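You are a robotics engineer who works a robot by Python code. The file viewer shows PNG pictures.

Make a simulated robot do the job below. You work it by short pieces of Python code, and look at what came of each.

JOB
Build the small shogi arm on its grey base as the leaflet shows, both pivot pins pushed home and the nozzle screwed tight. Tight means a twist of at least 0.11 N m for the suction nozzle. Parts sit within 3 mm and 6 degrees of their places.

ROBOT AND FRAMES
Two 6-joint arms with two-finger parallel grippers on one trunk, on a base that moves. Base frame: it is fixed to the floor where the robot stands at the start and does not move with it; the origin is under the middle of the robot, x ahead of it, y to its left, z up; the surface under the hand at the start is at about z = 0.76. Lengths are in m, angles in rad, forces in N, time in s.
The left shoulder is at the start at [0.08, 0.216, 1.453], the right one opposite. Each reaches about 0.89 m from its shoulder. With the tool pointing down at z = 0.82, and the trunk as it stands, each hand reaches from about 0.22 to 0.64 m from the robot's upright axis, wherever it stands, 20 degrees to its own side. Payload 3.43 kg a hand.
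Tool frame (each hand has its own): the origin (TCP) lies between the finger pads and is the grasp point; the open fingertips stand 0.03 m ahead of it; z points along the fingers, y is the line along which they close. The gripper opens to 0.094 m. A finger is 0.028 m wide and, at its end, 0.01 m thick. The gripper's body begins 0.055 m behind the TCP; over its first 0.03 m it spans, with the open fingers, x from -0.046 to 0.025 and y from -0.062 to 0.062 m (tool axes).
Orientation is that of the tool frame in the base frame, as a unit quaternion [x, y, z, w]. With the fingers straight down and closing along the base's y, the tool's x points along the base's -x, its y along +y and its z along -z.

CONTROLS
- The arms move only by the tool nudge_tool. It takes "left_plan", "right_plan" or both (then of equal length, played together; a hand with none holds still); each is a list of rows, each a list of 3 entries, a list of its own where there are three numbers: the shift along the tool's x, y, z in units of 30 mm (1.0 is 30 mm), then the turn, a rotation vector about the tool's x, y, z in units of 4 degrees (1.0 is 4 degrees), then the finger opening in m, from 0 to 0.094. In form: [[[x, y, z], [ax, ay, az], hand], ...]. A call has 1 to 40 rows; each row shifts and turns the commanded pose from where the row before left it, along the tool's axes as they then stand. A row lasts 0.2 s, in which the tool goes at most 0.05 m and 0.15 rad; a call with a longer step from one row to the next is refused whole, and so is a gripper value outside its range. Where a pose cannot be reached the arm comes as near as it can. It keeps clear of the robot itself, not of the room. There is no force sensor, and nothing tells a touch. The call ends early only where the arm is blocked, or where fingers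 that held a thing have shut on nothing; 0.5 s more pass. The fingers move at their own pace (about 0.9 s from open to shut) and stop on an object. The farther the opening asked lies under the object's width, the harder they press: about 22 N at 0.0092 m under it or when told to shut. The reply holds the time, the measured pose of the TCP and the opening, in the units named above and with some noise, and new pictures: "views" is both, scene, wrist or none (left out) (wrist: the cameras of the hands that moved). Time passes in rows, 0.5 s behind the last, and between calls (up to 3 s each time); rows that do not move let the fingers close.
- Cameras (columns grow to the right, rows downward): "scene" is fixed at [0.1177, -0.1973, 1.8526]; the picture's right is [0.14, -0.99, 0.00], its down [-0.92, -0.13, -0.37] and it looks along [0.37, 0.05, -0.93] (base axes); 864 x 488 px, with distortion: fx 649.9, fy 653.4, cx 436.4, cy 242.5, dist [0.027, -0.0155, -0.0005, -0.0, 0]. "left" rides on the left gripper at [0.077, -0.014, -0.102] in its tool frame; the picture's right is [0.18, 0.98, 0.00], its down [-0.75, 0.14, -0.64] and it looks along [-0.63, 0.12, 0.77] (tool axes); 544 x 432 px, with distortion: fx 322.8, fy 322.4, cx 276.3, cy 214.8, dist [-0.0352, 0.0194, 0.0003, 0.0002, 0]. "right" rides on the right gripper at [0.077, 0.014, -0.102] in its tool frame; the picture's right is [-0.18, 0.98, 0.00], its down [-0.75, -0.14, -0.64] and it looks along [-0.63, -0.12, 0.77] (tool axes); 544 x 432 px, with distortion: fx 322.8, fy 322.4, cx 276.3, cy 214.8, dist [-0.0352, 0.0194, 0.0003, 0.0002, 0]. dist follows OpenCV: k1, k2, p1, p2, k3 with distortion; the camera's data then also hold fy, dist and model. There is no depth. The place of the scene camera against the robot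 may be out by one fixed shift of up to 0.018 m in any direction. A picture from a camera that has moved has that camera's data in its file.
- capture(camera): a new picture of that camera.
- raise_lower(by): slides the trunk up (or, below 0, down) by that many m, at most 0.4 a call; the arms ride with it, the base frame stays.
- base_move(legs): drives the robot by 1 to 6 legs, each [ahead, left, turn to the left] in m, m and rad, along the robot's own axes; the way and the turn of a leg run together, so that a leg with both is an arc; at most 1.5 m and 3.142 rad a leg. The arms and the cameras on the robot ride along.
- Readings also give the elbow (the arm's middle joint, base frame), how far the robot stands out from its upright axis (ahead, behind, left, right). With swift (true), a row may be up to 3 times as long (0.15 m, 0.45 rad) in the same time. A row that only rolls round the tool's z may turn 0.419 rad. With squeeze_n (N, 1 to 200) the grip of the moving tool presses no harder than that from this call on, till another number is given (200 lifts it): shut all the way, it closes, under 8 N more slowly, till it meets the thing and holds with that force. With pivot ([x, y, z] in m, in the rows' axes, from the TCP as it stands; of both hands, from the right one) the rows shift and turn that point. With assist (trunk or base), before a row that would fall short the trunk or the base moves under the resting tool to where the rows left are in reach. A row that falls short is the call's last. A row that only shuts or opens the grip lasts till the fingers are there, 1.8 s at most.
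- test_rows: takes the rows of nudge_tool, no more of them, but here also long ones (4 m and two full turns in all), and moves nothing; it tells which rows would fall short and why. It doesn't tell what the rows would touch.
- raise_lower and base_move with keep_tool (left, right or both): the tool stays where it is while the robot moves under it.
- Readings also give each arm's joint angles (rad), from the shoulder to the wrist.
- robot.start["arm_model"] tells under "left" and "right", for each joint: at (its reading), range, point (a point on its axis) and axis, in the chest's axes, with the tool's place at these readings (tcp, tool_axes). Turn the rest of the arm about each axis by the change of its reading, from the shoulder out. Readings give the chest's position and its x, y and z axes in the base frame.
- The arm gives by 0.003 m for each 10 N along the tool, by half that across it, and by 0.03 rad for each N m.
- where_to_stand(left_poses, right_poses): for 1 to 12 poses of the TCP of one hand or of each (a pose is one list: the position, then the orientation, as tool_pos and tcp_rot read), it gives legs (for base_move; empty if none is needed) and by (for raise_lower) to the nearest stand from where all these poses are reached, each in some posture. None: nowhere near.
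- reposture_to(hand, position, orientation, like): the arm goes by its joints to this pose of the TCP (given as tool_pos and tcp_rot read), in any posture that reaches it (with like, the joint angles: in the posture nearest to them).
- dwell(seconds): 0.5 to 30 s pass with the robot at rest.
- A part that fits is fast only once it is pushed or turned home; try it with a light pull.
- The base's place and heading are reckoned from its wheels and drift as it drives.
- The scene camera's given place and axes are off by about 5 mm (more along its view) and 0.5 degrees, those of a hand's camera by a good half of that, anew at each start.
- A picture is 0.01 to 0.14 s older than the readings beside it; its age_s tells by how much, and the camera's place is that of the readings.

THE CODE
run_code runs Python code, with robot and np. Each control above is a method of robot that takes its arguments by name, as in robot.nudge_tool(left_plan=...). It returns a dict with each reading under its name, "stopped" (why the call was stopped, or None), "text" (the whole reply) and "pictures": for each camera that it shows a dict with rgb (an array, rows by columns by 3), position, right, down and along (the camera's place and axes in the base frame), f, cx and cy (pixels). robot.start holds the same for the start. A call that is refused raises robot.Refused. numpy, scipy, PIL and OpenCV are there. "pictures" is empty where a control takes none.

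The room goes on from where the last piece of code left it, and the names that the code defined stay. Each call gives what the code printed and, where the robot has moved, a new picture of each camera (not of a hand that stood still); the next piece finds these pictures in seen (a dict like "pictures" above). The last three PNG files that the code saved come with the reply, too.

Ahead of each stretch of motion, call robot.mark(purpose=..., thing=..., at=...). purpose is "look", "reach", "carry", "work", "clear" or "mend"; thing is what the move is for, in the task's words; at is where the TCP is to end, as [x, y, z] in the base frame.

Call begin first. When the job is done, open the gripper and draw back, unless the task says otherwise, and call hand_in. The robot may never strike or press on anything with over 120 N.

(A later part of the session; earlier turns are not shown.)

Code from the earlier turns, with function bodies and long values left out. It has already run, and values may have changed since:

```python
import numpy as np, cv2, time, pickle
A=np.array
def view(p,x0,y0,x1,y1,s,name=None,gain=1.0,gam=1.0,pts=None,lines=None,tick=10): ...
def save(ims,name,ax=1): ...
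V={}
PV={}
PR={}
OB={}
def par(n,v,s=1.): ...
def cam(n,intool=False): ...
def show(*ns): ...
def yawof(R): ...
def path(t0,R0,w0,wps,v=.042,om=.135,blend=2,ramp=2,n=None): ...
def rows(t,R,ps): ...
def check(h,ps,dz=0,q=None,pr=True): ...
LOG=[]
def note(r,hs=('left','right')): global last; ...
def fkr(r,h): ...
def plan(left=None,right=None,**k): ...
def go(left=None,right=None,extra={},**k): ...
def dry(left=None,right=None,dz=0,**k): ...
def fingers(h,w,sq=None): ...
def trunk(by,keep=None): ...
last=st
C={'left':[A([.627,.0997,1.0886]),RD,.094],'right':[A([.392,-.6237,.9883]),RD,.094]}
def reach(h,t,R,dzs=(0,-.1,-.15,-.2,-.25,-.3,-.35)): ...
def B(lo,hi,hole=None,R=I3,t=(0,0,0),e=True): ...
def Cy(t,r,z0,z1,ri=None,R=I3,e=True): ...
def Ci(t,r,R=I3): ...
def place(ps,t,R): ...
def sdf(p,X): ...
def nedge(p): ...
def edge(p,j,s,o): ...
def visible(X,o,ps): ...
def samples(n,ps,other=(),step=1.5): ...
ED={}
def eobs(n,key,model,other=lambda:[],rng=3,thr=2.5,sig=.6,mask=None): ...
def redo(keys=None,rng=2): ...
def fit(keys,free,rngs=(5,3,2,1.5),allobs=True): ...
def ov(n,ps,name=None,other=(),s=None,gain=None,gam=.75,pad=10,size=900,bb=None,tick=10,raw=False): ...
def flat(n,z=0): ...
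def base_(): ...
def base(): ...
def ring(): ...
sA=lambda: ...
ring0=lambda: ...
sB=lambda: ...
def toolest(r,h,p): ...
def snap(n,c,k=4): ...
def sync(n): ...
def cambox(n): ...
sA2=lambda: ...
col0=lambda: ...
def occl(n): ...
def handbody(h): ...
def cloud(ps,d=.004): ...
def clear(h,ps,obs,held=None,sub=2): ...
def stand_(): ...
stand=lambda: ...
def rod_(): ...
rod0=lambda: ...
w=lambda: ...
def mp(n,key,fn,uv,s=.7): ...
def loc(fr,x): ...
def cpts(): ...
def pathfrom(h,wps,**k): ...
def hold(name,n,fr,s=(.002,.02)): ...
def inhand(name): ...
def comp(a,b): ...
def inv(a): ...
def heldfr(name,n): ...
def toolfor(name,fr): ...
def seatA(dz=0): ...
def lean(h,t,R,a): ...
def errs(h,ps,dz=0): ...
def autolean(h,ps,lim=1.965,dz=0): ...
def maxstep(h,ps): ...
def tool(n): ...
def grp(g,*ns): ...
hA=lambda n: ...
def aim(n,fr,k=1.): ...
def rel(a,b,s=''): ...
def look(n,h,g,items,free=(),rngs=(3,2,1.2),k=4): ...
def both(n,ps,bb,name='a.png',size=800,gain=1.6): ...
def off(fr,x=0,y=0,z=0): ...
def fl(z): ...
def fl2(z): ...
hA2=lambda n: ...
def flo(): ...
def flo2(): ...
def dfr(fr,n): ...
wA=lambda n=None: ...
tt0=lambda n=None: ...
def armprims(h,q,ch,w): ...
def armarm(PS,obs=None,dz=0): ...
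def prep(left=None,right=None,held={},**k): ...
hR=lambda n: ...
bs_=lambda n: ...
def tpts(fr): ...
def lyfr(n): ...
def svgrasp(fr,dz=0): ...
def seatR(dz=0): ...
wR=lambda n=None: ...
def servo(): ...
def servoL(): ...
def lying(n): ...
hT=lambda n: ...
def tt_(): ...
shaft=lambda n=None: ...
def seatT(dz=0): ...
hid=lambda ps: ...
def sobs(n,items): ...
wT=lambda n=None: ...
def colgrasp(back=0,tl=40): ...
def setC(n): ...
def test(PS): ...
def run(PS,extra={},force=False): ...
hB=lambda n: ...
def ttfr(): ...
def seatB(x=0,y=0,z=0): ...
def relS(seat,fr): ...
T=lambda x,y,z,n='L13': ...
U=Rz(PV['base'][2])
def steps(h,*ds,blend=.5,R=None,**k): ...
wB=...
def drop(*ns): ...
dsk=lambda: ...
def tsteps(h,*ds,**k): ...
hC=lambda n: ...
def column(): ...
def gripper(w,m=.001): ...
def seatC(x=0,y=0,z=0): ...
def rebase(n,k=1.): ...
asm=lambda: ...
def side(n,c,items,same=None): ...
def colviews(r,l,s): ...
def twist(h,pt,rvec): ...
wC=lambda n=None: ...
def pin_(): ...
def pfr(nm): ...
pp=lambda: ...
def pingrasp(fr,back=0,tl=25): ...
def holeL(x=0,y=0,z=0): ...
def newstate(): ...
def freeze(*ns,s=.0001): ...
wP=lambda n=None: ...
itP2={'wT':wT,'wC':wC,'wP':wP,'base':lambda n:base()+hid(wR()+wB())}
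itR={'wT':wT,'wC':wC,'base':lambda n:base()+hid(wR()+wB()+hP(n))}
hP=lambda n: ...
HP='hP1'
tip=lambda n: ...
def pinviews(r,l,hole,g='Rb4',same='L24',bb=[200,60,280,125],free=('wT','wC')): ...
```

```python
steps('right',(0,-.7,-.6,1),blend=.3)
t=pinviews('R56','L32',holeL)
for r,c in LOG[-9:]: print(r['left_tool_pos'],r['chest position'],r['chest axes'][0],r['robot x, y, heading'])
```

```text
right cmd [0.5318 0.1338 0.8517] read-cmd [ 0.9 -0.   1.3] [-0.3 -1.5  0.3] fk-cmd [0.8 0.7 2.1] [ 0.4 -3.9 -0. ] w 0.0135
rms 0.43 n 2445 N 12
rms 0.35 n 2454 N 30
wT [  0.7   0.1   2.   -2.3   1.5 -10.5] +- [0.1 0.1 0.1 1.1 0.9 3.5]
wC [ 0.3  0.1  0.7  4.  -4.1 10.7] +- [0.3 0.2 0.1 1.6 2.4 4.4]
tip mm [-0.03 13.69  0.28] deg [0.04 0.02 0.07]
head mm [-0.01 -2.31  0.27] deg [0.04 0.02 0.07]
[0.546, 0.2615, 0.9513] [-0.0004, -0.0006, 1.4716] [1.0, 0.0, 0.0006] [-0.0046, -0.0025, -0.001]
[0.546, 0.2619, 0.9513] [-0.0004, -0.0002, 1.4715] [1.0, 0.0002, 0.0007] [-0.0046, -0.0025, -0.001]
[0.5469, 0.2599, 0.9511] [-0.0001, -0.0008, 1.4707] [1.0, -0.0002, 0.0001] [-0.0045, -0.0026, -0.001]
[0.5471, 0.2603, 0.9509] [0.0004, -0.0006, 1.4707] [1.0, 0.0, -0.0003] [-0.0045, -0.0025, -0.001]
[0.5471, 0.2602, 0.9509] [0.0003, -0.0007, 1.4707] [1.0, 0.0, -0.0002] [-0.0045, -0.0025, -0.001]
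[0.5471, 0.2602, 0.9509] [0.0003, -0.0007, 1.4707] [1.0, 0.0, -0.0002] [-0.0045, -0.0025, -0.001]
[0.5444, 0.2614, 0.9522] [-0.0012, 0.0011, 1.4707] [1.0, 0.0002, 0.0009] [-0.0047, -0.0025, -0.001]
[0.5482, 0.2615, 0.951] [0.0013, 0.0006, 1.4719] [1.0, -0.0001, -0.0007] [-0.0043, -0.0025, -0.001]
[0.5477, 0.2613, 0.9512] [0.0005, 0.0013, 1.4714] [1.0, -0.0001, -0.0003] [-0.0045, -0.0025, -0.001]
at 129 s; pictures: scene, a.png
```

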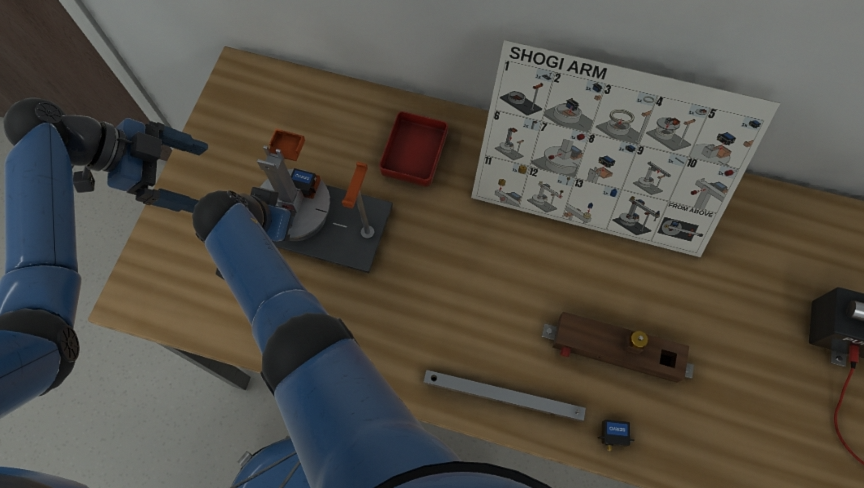

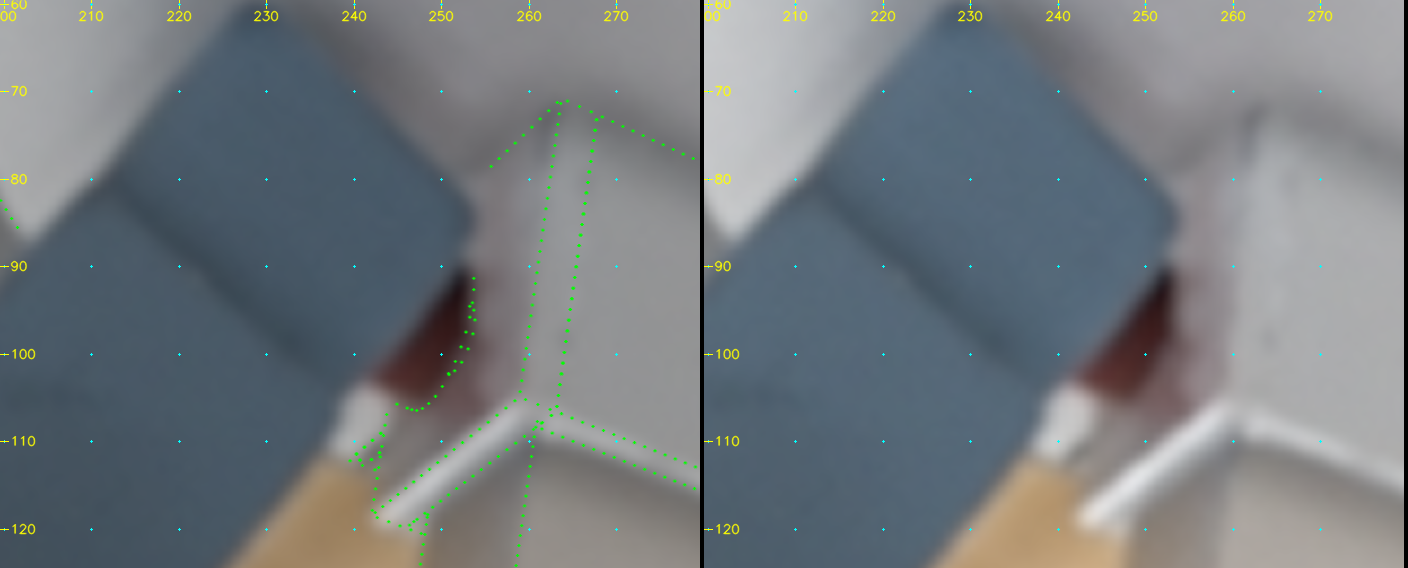

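```python
robot.mark(purpose='work',thing='push the first pivot pin home',at=toolfor(HP,holeL())[0].tolist())
steps('right',(0,1.7,0,1),blend=.3)
t=pinviews('R57','L33',holeL);print(last['chest axes'][0])
steps('right',(0,4.8,0,2),blend=.3)
t=pinviews('R58','L34',holeL);print(last['chest axes'][0])
```

```text
right cmd [0.5335 0.1336 0.8517] read-cmd [-1.3 -0.9  1.2] [1.4 0.8 2.8] fk-cmd [-0.1  1.3  2.9] [ 1.9 -0.6  2.9] w 0.0135
rms 0.47 n 2379 N 12
rms 0.35 n 2441 N 30
wT [  0.7   0.1   2.1  -2.9   2.1 -14.4] +- [0.1 0.1 0.1 1.1 0.9 3.7]
wC [  0.1  -0.3   0.9 -13.   -8.5  10.2] +- [0.3 0.2 0.1 1.7 2.4 4.6]
tip mm [-0.01 14.48  0.68] deg [-0.06  0.01  0.38]
head mm [ 0.09 -1.52  0.7 ] deg [-0.06  0.01  0.38]
[1.0, 0.0002, -0.0002]
right cmd [0.5382 0.133  0.8517] read-cmd [-3.4  0.5  1. ] [0.2 4.8 0.3] fk-cmd [-5.1  1.5  2. ] [-0.6  5.6  2.5] w 0.0135
rms 0.53 n 2413 N 12
rms 0.35 n 2448 N 30
wT [ 0.7  0.2  2.  -2.3  1.7 -8.4] +- [0.  0.1 0.1 1.1 0.9 3.4]
wC [ 0.1  0.2  0.6  2.6 -3.4  4.4] +- [0.3 0.2 0.1 1.6 2.5 4.3]
tip mm [-0.05 15.55  0.37] deg [-0.42 -0.12  0.05]
head mm [-0.04 -0.45  0.49] deg [-0.42 -0.12  0.05]
[1.0, 0.0003, 0.001]
at 130 s; pictures: scene, a.png
```

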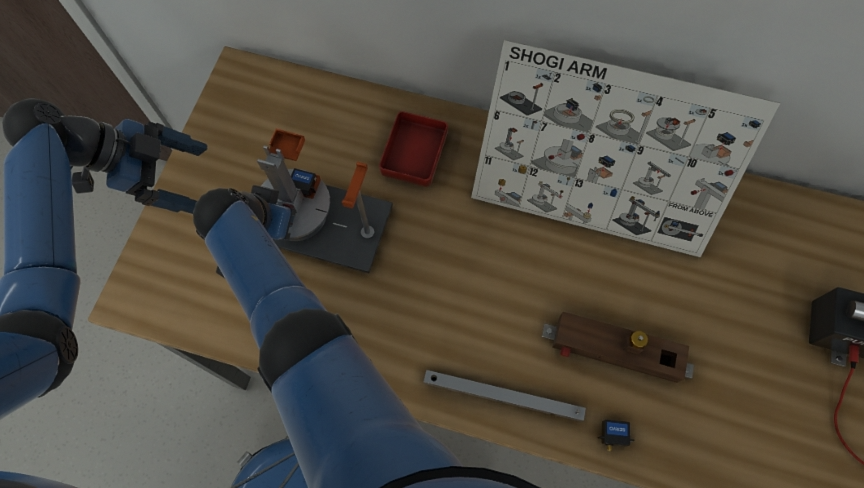

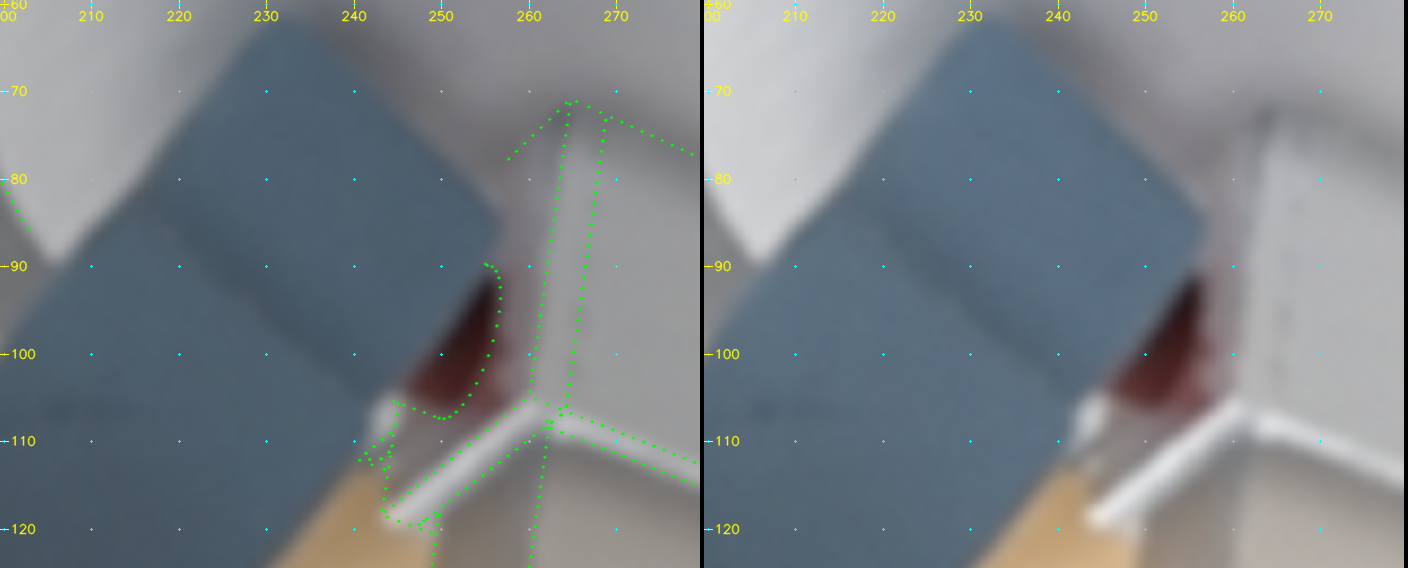

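```python
import inspect
names=['steps','fingers','go','prep','run','trunk','look','pinviews','eobs','sobs','fit','side','ov','both','view','aim','hold','inhand','heldfr','toolfor','svgrasp','lyfr','lying','seatB','seatC','column','servo','servoL','pin_','pfr','pingrasp','holeL','hP','par','mp','point','snap','B','Cy','Ci','place','off','dfr','check','lean','newstate','drop','freeze','hid','rebase','setC','ortho','tri','onz','proj','solve','show','stand','rod_','rod0','base','wC','wB','flat','twist','rel']
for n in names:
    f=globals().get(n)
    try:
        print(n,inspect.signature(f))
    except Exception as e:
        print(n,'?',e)
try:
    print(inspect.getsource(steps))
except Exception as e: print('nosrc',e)
print({k:np.round(v,4) for k,v in PV.items() if len(np.atleast_1d(v))<12 and not k.startswith(('g_','cam','v_'))}.keys())
print(C)
```

```text
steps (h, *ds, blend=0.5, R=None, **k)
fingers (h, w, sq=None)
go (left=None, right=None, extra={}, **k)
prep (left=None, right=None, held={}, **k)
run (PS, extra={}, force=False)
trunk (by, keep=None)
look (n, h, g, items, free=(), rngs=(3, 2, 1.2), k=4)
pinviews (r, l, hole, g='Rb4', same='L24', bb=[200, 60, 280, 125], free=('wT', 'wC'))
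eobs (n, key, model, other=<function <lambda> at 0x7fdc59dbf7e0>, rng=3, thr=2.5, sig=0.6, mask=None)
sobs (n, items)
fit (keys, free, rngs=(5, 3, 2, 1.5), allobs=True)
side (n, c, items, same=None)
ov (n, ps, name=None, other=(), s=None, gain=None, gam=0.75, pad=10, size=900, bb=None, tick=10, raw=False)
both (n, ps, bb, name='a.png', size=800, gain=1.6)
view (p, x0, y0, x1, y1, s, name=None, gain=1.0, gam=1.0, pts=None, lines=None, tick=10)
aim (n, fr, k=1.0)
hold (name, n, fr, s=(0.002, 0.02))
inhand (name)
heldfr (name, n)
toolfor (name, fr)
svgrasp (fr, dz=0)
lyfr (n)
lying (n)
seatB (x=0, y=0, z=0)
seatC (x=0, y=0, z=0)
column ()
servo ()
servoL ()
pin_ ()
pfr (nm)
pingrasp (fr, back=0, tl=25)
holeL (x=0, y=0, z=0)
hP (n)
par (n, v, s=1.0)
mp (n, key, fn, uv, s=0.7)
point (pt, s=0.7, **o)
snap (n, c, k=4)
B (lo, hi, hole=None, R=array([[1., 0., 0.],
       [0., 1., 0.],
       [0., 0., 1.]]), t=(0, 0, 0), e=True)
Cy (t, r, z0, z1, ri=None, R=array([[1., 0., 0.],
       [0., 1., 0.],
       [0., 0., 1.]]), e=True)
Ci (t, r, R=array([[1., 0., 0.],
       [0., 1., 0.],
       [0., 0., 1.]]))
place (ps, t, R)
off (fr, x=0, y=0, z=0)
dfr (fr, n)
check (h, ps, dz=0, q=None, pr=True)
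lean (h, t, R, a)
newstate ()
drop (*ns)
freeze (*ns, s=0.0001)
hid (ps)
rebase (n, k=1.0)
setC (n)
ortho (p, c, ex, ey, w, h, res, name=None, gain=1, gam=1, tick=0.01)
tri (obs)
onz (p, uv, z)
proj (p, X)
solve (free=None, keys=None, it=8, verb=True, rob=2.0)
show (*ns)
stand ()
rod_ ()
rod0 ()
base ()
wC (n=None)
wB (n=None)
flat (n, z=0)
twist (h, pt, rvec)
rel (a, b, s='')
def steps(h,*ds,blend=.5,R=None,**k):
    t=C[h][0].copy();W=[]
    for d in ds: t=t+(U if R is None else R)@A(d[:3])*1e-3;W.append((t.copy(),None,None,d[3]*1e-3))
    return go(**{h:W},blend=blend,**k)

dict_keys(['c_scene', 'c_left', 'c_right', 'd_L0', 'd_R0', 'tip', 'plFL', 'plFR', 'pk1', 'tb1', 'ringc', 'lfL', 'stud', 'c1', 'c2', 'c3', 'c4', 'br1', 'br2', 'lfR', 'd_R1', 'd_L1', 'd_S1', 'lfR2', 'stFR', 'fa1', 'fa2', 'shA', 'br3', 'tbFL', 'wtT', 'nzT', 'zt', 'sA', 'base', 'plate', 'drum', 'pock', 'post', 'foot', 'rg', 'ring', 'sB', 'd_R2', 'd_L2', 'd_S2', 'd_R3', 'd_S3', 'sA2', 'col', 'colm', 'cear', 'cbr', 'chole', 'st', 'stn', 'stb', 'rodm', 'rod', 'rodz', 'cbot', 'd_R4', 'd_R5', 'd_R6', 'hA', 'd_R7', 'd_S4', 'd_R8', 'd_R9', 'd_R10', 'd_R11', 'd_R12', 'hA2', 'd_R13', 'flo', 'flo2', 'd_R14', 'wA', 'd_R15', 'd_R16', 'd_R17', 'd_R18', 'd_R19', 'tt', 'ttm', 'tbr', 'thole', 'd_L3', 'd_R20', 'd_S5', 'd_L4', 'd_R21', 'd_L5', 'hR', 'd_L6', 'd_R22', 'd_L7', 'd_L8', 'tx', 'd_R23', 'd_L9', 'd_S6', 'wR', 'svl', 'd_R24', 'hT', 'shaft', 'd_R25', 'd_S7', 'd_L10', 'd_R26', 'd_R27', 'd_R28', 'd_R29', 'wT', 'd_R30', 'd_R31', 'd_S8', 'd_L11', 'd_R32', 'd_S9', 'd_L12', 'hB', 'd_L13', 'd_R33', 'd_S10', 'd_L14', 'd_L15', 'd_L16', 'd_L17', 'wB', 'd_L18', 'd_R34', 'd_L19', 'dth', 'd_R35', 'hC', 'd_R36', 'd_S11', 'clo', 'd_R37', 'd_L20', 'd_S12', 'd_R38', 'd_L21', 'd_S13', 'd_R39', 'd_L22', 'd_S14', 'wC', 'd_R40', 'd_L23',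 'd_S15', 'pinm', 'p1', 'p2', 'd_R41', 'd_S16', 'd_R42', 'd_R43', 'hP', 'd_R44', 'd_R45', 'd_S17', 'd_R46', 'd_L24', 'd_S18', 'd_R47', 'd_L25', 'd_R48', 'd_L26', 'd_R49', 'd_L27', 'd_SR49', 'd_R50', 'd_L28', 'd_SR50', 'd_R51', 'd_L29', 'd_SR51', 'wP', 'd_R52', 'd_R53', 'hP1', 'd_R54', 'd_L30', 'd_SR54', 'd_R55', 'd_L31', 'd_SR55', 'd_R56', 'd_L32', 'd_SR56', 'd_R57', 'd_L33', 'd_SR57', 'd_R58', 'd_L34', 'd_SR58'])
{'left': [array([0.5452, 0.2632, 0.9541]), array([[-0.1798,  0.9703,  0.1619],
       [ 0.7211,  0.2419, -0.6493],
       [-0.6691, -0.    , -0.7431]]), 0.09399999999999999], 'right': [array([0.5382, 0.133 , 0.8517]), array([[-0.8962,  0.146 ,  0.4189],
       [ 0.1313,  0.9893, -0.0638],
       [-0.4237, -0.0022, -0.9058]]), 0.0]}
at 130 s; pictures: none, as the robot has not moved
```

```python
import os,glob
print(os.getcwd(),sorted(glob.glob('*.png'),key=os.path.getmtime))
from PIL import Image
for c in ['scene','right','left']:
    p=robot.capture(camera=c)['pictures'][c]
    im=Image.fromarray(p['rgb']);im=im.resize((im.width*2,im.height*2),Image.LANCZOS);im.save(c+'.png')
print({k:np.round(PV[k]*1e3,1) for k in ['sv','svl','colm','cear','cbr','chole','cbot','clo','ttm','tbr','thole','pinm','rodm','rodz','stn','stb','post','foot','plate','drum']})
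print(last['text'])
```

```text
/workdir/runs/start0 ['c.png', 'b.png', 'a.png']
{'sv': array([40. , 19.9, 33.8, 53.7, 25.4, 26.9, 10. ,  6. ,  3.3,  3. , 10. , 17.7]), 'svl': array([16.2,  2.5, 21.1]), 'colm': array([ 11.9, 150.1, 172.2,  13.9,   3.6, 146.6,   7. , 152.9]), 'cear': array([14.1]), 'cbr': array([-13.2,  33.3,  53.8, 149.8, 159.4,   3. ,  25.6]), 'chole': array([160.5,   3.3]), 'cbot': array([8.4]), 'clo': array([25.6,  3.3]), 'ttm': array([65.9,  5.3, 16.2, 36. ,  3.9,  3.4]), 'tbr': array([-13.4,  33.2,  55.8,  13.4,  22.3,   2.7,  27.4]), 'thole': array([23.3,  3.3]), 'pinm': array([ 7.5, 12.3,  3.1, 17.3]), 'rodm': array([12.7, 12. ,  2.8, 19.7,  4. , 60. ]), 'rodz': array([68.7]), 'stn': array([209.2,  54.7,  35.8]), 'stb': array([-89.5, -24.8,  11.8,  67.6]), 'post': array([134.8,   4.9,   8. ,  36.2, 193.7, 198.5, 205.3]), 'foot': array([12. , 16.1]), 'plate': array([-74.6, 159.2,  69.4,  11.2]), 'drum': array([53.9, 43.7, 39.5, 46.7, 43.5, 12. ])}
t: 130.4
left_tool_pos: [0.5457, 0.262, 0.9525]
left_tcp_rot: [0.576, 0.736, -0.218, 0.281]
left_width: 0.0927
left_joint angles: [0.389, 0.323, 0.0, 1.255, 0.723, -1.672, -1.676]
left_elbow: [0.2183, 0.2747, 1.1439]
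right_tool_pos: [0.5348, 0.1335, 0.8527]
right_tcp_rot: [0.071, 0.974, -0.017, 0.214]
right_width: 0.0135
right_joint angles: [-0.773, 0.613, 0.0, 0.562, -0.422, -0.949, 1.126]
right_elbow: [0.2523, -0.0475, 1.1939]
right joints allow a turn about the tool's z of: [1.745, -4.014]
trunk travel left (down, up): [-0.804, 0.036]
robot x, y, heading: [-0.0047, -0.0025, -0.001]
stands out: [0.608, 0.332, 0.457, 0.314]
chest position: [-0.0024, 0.0016, 1.4709]
chest axes: [[1.0, 0.0003, 0.001], [-0.0003, 1.0, -0.0007], [-0.001, 0.0007, 1.0]]
at 130 s; pictures: scene.png, right.png, left.png
```

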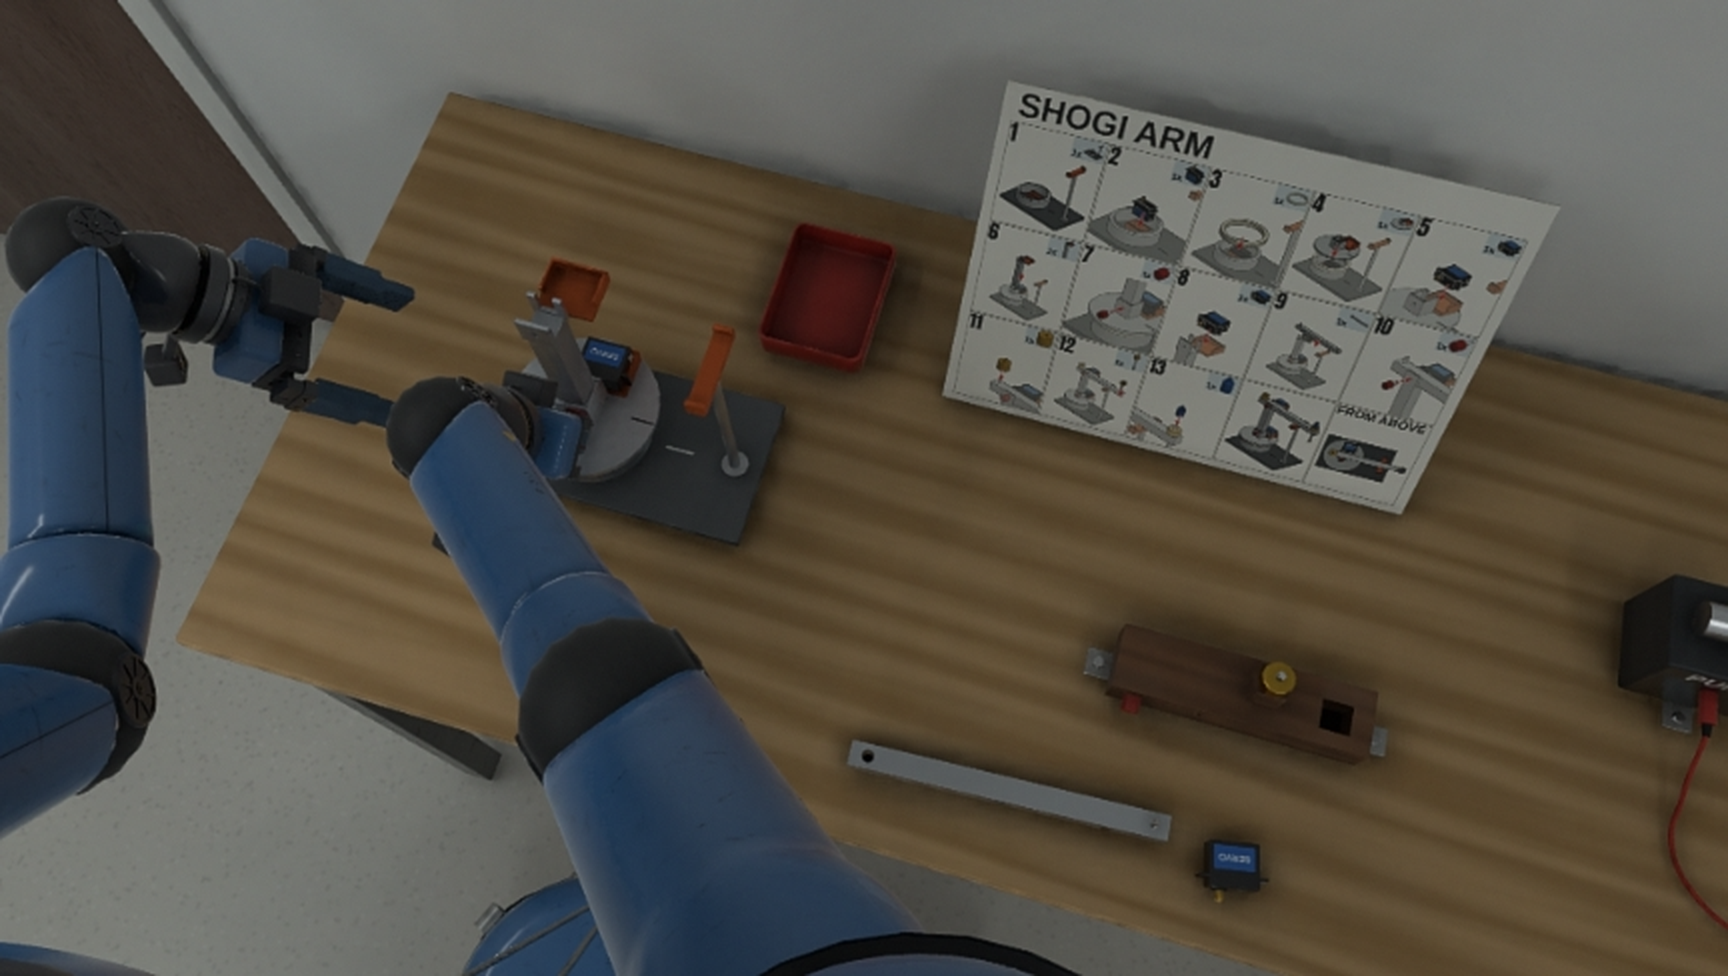

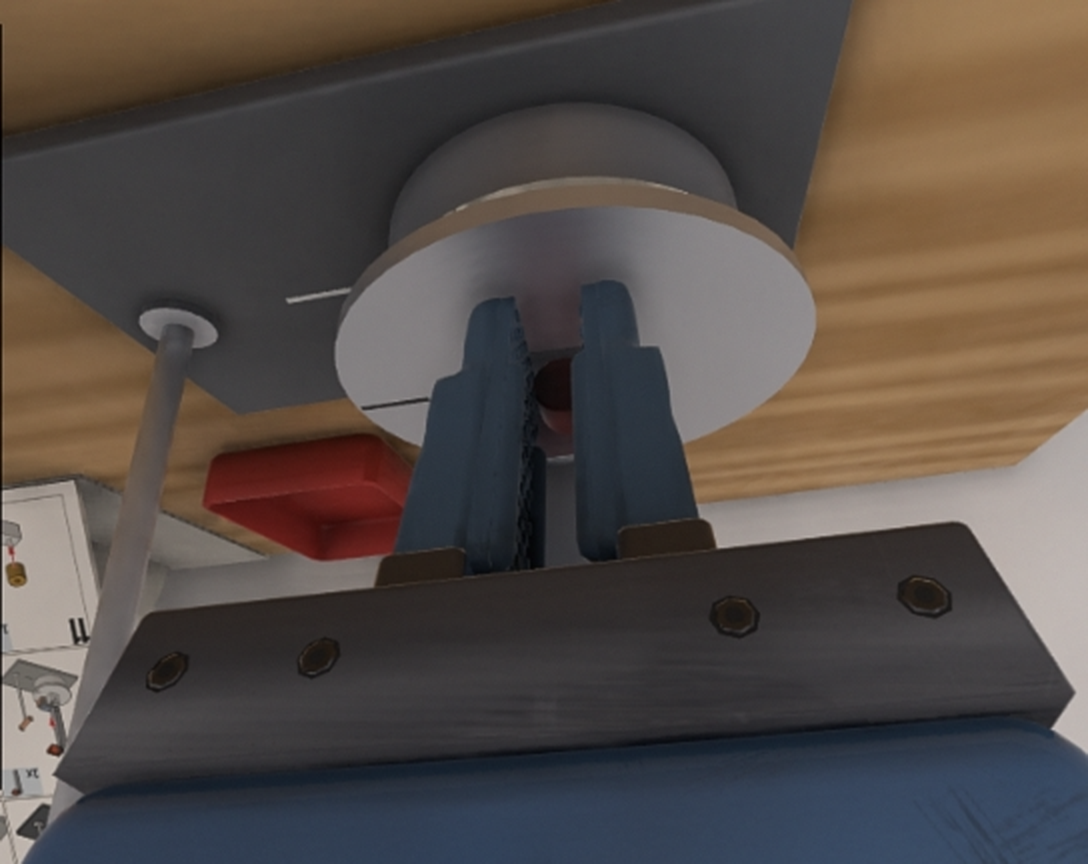

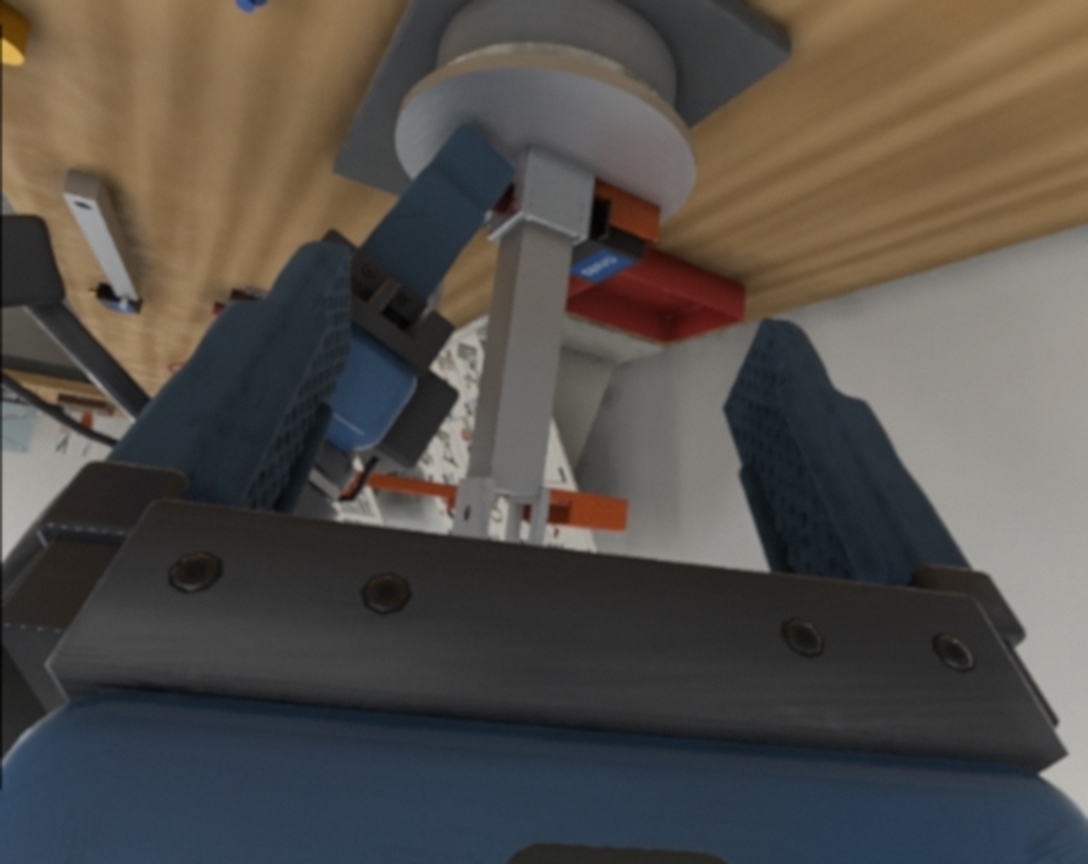

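```python
robot.mark(purpose='work',thing='lower pivot pin',at=list(C['right'][0]+U@[0,-.0046,0]))
steps('right',(0,-4.6,0,2.5),blend=.3)
print(last['text'])
pinviews('R59','L35',holeL)
```

```text
right cmd [0.5337 0.1336 0.8517] read-cmd [ 0.9 -0.1  1. ] [2.  2.7 0.8] fk-cmd [-0.6 -0.4  1.4] [2.2 0.  1.6] w 0.0135
t: 131.1
left_tool_pos: [0.5477, 0.2602, 0.9503]
left_tcp_rot: [0.576, 0.736, -0.219, 0.28]
left_width: 0.0927
left_joint angles: [0.389, 0.323, 0.0, 1.255, 0.723, -1.672, -1.676]
left_elbow: [0.2183, 0.2747, 1.1439]
right_tool_pos: [0.5346, 0.1335, 0.8527]
right_tcp_rot: [0.071, 0.974, -0.016, 0.215]
right_width: 0.0135
right_joint angles: [-0.777, 0.595, 0.0, 0.597, -0.424, -0.96, 1.127]
right_elbow: [0.2465, -0.0511, 1.1892]
right joints allow a turn about the tool's z of: [1.745, -4.014]
trunk travel left (down, up): [-0.804, 0.036]
robot x, y, heading: [-0.0042, -0.0025, -0.001]
stands out: [0.609, 0.332, 0.457, 0.314]
chest position: [0.0004, 0.0003, 1.4702]
chest axes: [[1.0, -0.0002, -0.0009], [0.0002, 1.0, -0.0006], [0.0009, 0.0006, 1.0]]
rms 0.51 n 2403 N 12
rms 0.38 n 2349 N 30
wT [  0.6  -0.2   1.3   2.1   5.  -20.2] +- [0.1 0.1 0.1 1.4 1.2 3.6]
wC [ 0.2  0.2  1.3 -1.7 -3.2 18.7] +- [0.3 0.2 0.1 1.7 2.5 4.5]
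tip mm [-0.89 14.37  0.88] deg [-0.35 -0.42  1.01]
head mm [-0.61 -1.63  0.97] deg [-0.35 -0.42  1.01]
at 131 s; pictures: scene, a.png
```

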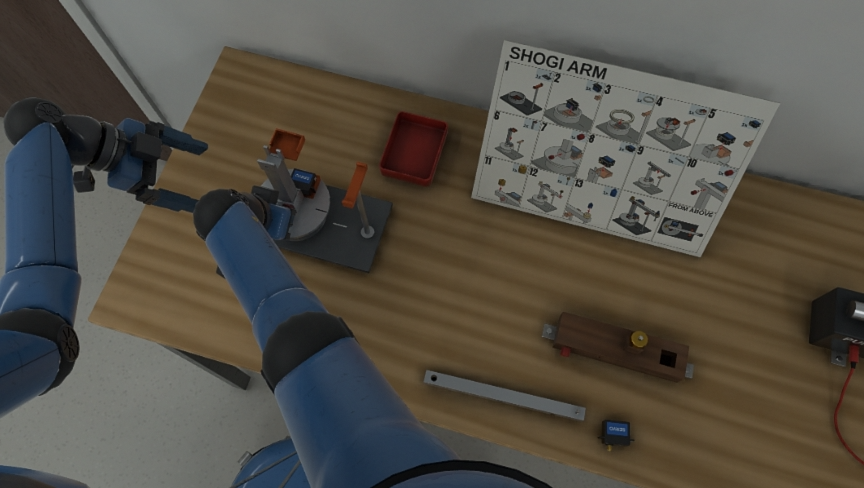

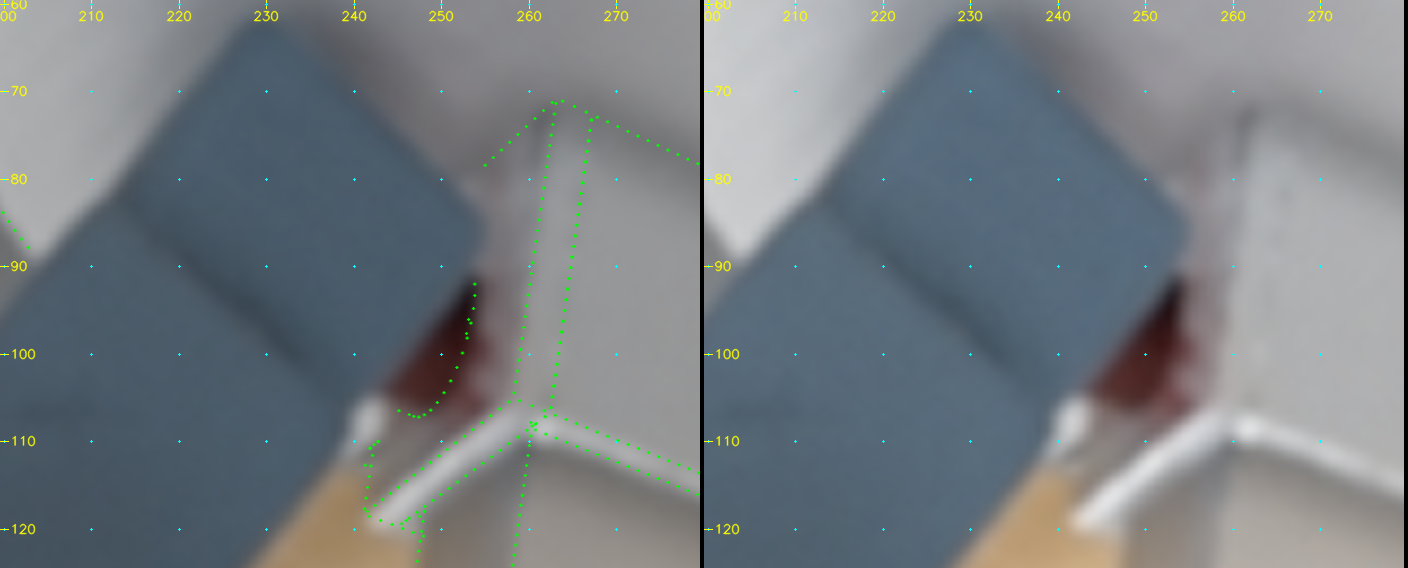

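```python
t,R,w=C['right']
t1=t+U@[0,.0012,0]
t2=t-R[:,2]*.03
robot.mark(purpose='clear',thing='lower pivot pin',at=list(t2))
fingers('right',.032)
print(last['text'])
PS=prep(right=[(t2,None,None,.012)])
run(PS)
snap('R60','right');snap('L36','left');snap('S19','scene')
both('L36',place(pin_(),*holeL())+wT()+wC(),[200,60,280,125],size=700,gain=1.6)
both('R60',place(pin_(),*holeL())+wT()+wC(),[230,120,330,220],name='b.png',size=700,gain=1.6)
```

```text
right cmd [0.5337 0.1336 0.8517] read-cmd [-1.2 -1.5  2.7] [1.4 0.8 2.8] fk-cmd [-1.  -1.4  2.2] [1.2 0.6 3.5] w 0.0326
t: 131.8
left_tool_pos: [0.547, 0.2608, 0.9512]
left_tcp_rot: [0.576, 0.736, -0.218, 0.28]
left_width: 0.0927
left_joint angles: [0.389, 0.323, 0.0, 1.255, 0.723, -1.672, -1.676]
left_elbow: [0.2195, 0.2723, 1.1383]
right_tool_pos: [0.5325, 0.1321, 0.8544]
right_tcp_rot: [0.07, 0.974, -0.016, 0.216]
right_width: 0.0326
right_joint angles: [-0.777, 0.59, 0.0, 0.606, -0.422, -0.965, 1.122]
right_elbow: [0.2441, -0.0565, 1.194]
right joints allow a turn about the tool's z of: [1.745, -4.014]
trunk travel left (down, up): [-0.804, 0.036]
robot x, y, heading: [-0.0045, -0.0026, -0.001]
stands out: [0.609, 0.332, 0.456, 0.315]
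chest position: [0.0003, -0.0005, 1.4706]
chest axes: [[1.0, -0.0002, 0.0], [0.0002, 1.0, 0.0001], [0.0, -0.0001, 1.0]]
right 5 rows err 0.0000 margin [1.07 1.57 0.56 2.44 0.89 1.87] end [-0.8   0.5   0.84 -0.39 -1.11  1.08] elbow [ 0.22 -0.07  1.17] minz 1.17 maxdq 0.09
  step 0.010 0.000
right clear {'body-col': (16.6, 0), 'fing-base': (4.0, 0), 'fing-col': (10.3, 0)}
arm-arm 0.026 @4 links-obs 0.065 @0
right cmd [0.5211 0.1355 0.8789] read-cmd [-1.3 -1.5  1.8] [1.4 0.8 2.8] fk-cmd [-0.7 -0.1  1.9] [ 2.8 -0.3  3.1] w 0.0326
at 133 s; pictures: scene, right, a.png, b.png
```

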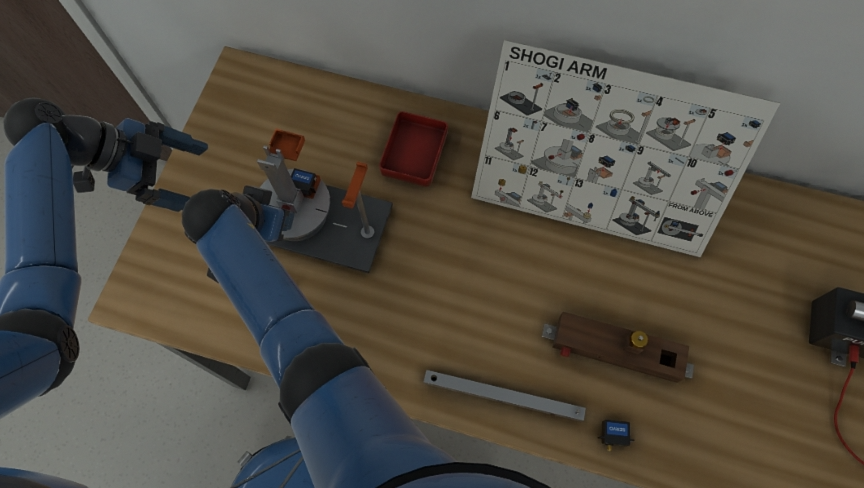

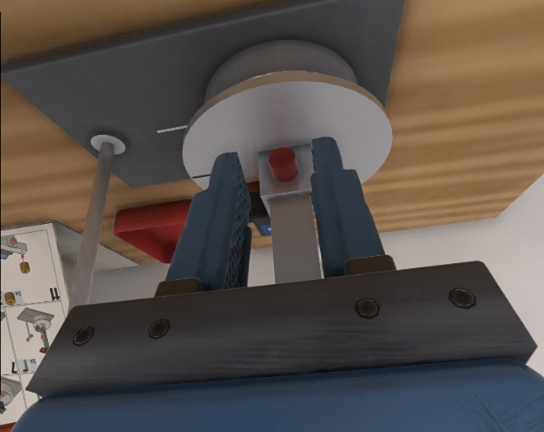

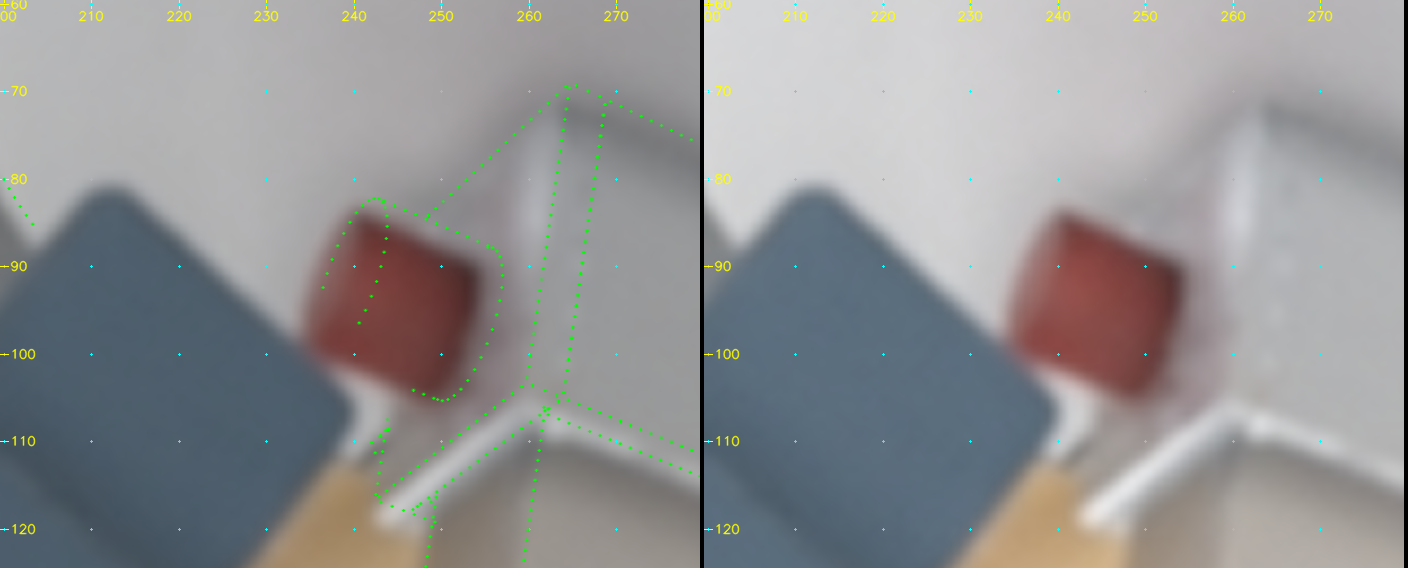

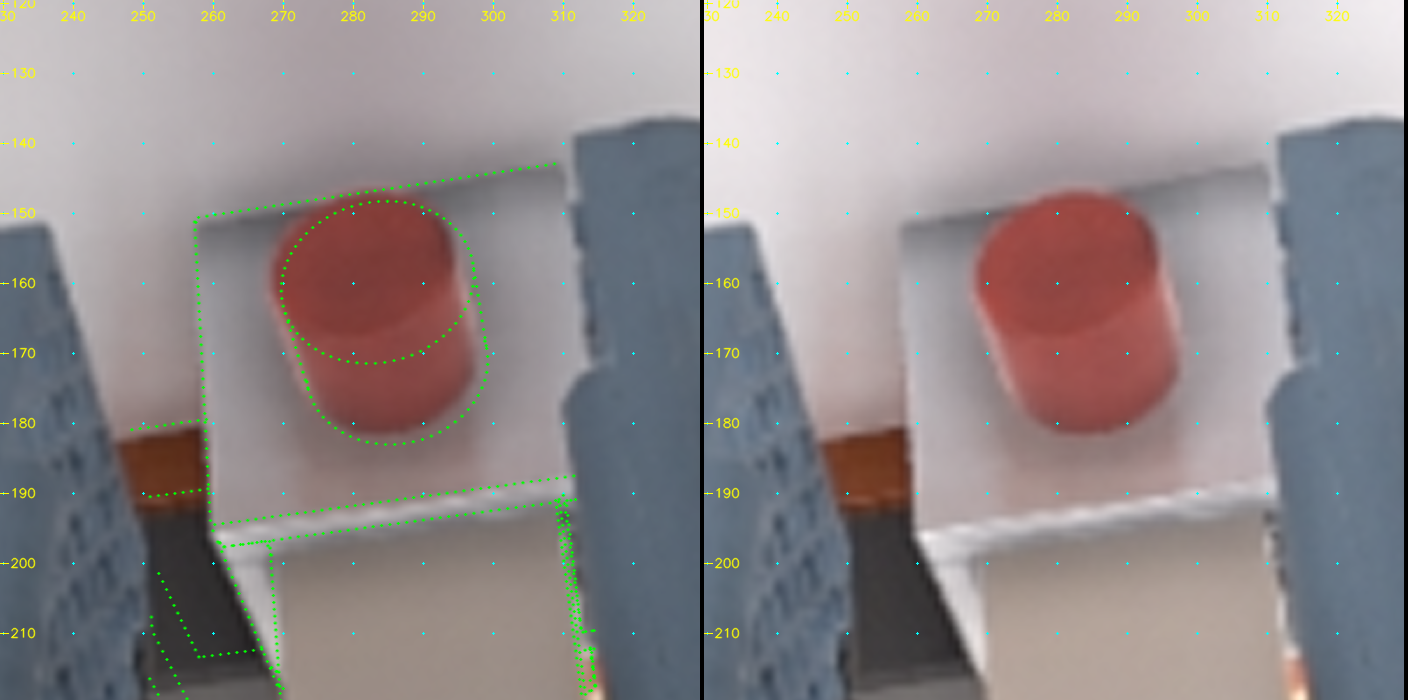

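```python
newstate()
for k in [k for k in OB if isinstance(k,tuple) and k[1]=='wP']: OB.pop(k);ED.pop(k,None)
PV['wP'][:]=[0,-.0008,0,0,0,0];PR['wP']=(PV['wP'].copy(),A([.0005,.003,.0005,.02,1e-5,.02]))
grp('Rb5','R60');grp('Lw3','L36')
itm={'wT':wT,'wC':wC,'base':base,'wP':wP}
for n in ['R60','L36','S19']: sobs(n,itm)
ks=[(n,k) for n in ['R60','L36','S19'] for k in itm]
fit(ks,['d_R60','d_L36'],(4,),False)
fit(ks,['d_R60','d_L36','d_S19','g_Rb5','g_Lw3','wT','wC','wP'],(3,2,1.2),False);show('wT','wC','wP','g_Rb5','g_Lw3')
both('L36',wP()+wT()+wC(),[220,60,300,125],size=700,gain=1.6)
both('R60',wP()+wT()+wC(),[240,130,330,220],name='b.png',size=700,gain=1.6)
both('S19',wP()+wT()+wC(),[255,160,335,230],name='c.png',size=700,gain=1.6)
```

```text
rms 0.51 n 2702 N 12
rms 0.38 n 2932 N 48
wT [ 0.8  0.2  2.2 -0.7  1.9 -7.8] +- [0.1 0.1 0.1 1.3 1.2 2.7]
wC [ 0.3 -0.1  0.7  1.7 -2.8  2.2] +- [0.1 0.1 0.1 1.6 1.8 3.3]
wP [ 0.4 -1.5 -0.3 -2.1  0.   6.3] +- [ 0.1  0.2  0.2 16.   0.  12.8]
g_Rb5 [-0.1 -0.3  0.8  1.4  0.6  0.7] +- [0.5 0.5 0.5 1.4 1.4 1.4]
g_Lw3 [0.3 0.1 0.5 4.5 1.1 0.3] +- [0.6 0.6 0.6 1.5 1.5 1.5]
at 133 s; pictures: a.png, b.png, c.png
```

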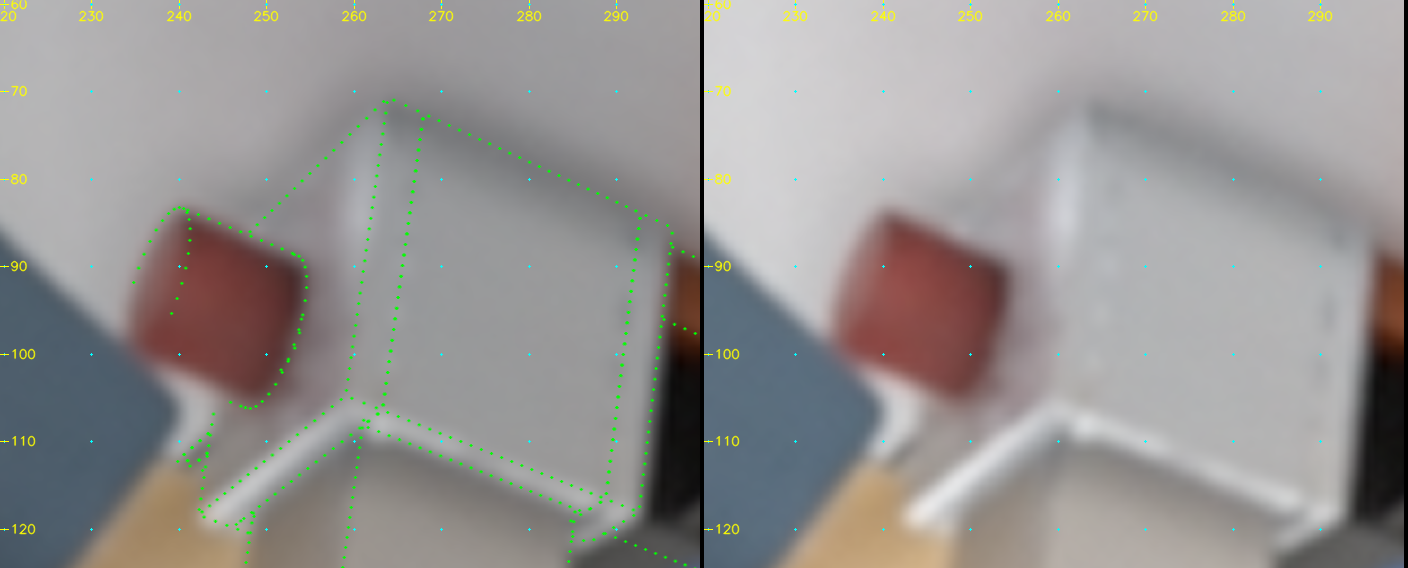

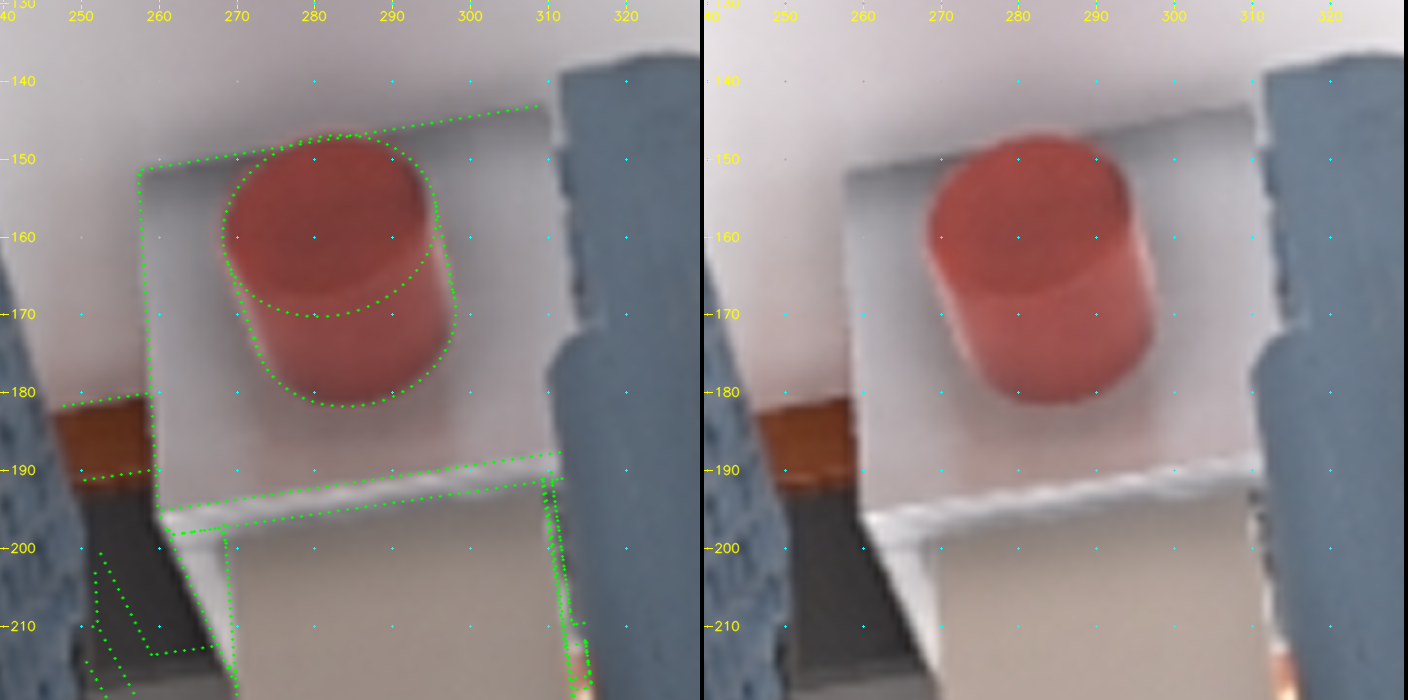

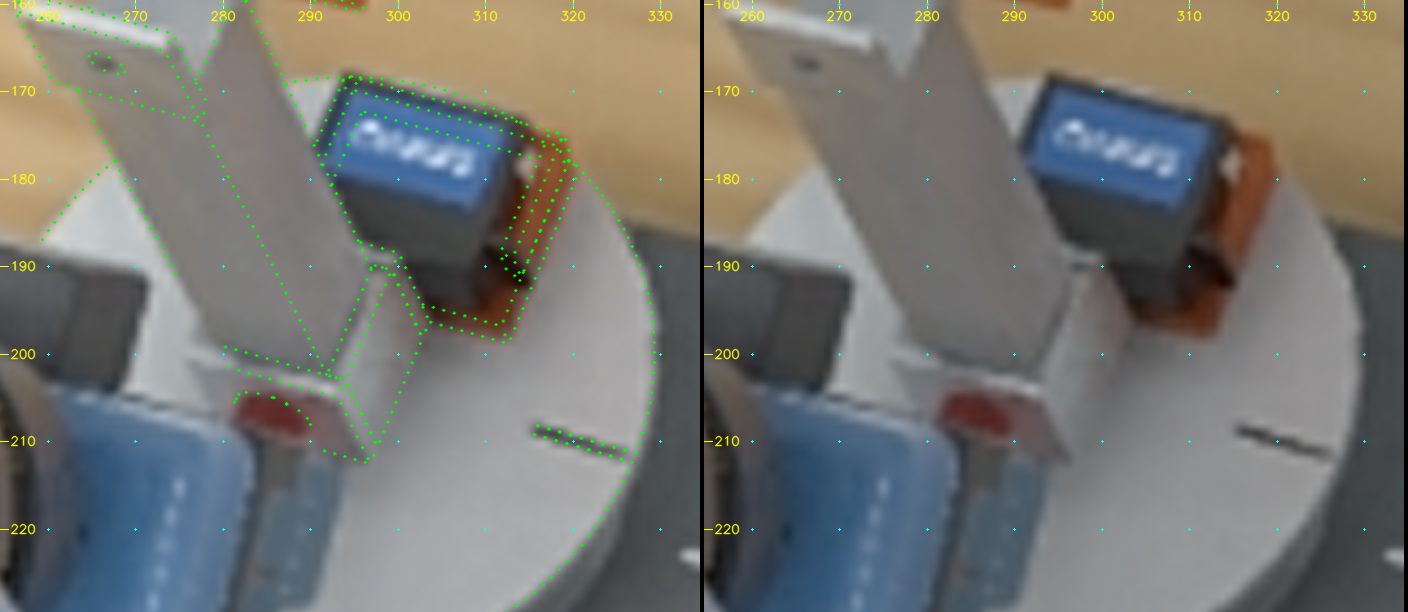

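```python
ims=[]
for n in ['L29','L30','L31','L32','L33','L34','L35','L36']:
    ims.append(view(cam(n),238,82,274,122,12,gain=1.7))
print(type(ims[0]))
save(ims[:4],'a.png');save(ims[4:],'b.png')
for n in ['R51','R52','R53','R54','R55','R56','R57','R58','R59']:
    l=LOG[V[n]['log']];print(n,np.round(l[1]['right'][0],4),l[0]['right_tool_pos'],l[0].get('chest axes',[[0,0,0]])[0][2])
```

```text
<class 'numpy.ndarray'>
R51 [0.5343 0.1335 0.852 ] [0.5352, 0.1339, 0.8537] 0.0001
R52 [0.5313 0.1339 0.852 ] [0.5322, 0.1342, 0.8536] -0.0002
R53 [0.5313 0.1339 0.852 ] [0.5323, 0.1343, 0.8533] -0.0002
R54 [0.5384 0.1329 0.8523] [0.5348, 0.1336, 0.8538] 0.0009
R55 [0.5325 0.1338 0.8523] [0.5347, 0.1335, 0.8541] -0.0007
R56 [0.5318 0.1338 0.8517] [0.5327, 0.1338, 0.853] -0.0003
R57 [0.5335 0.1336 0.8517] [0.5322, 0.1327, 0.8529] -0.0002
R58 [0.5382 0.133  0.8517] [0.5348, 0.1335, 0.8527] 0.001
R59 [0.5337 0.1336 0.8517] [0.5346, 0.1335, 0.8527] -0.0009
at 133 s; pictures: a.png, b.png
```

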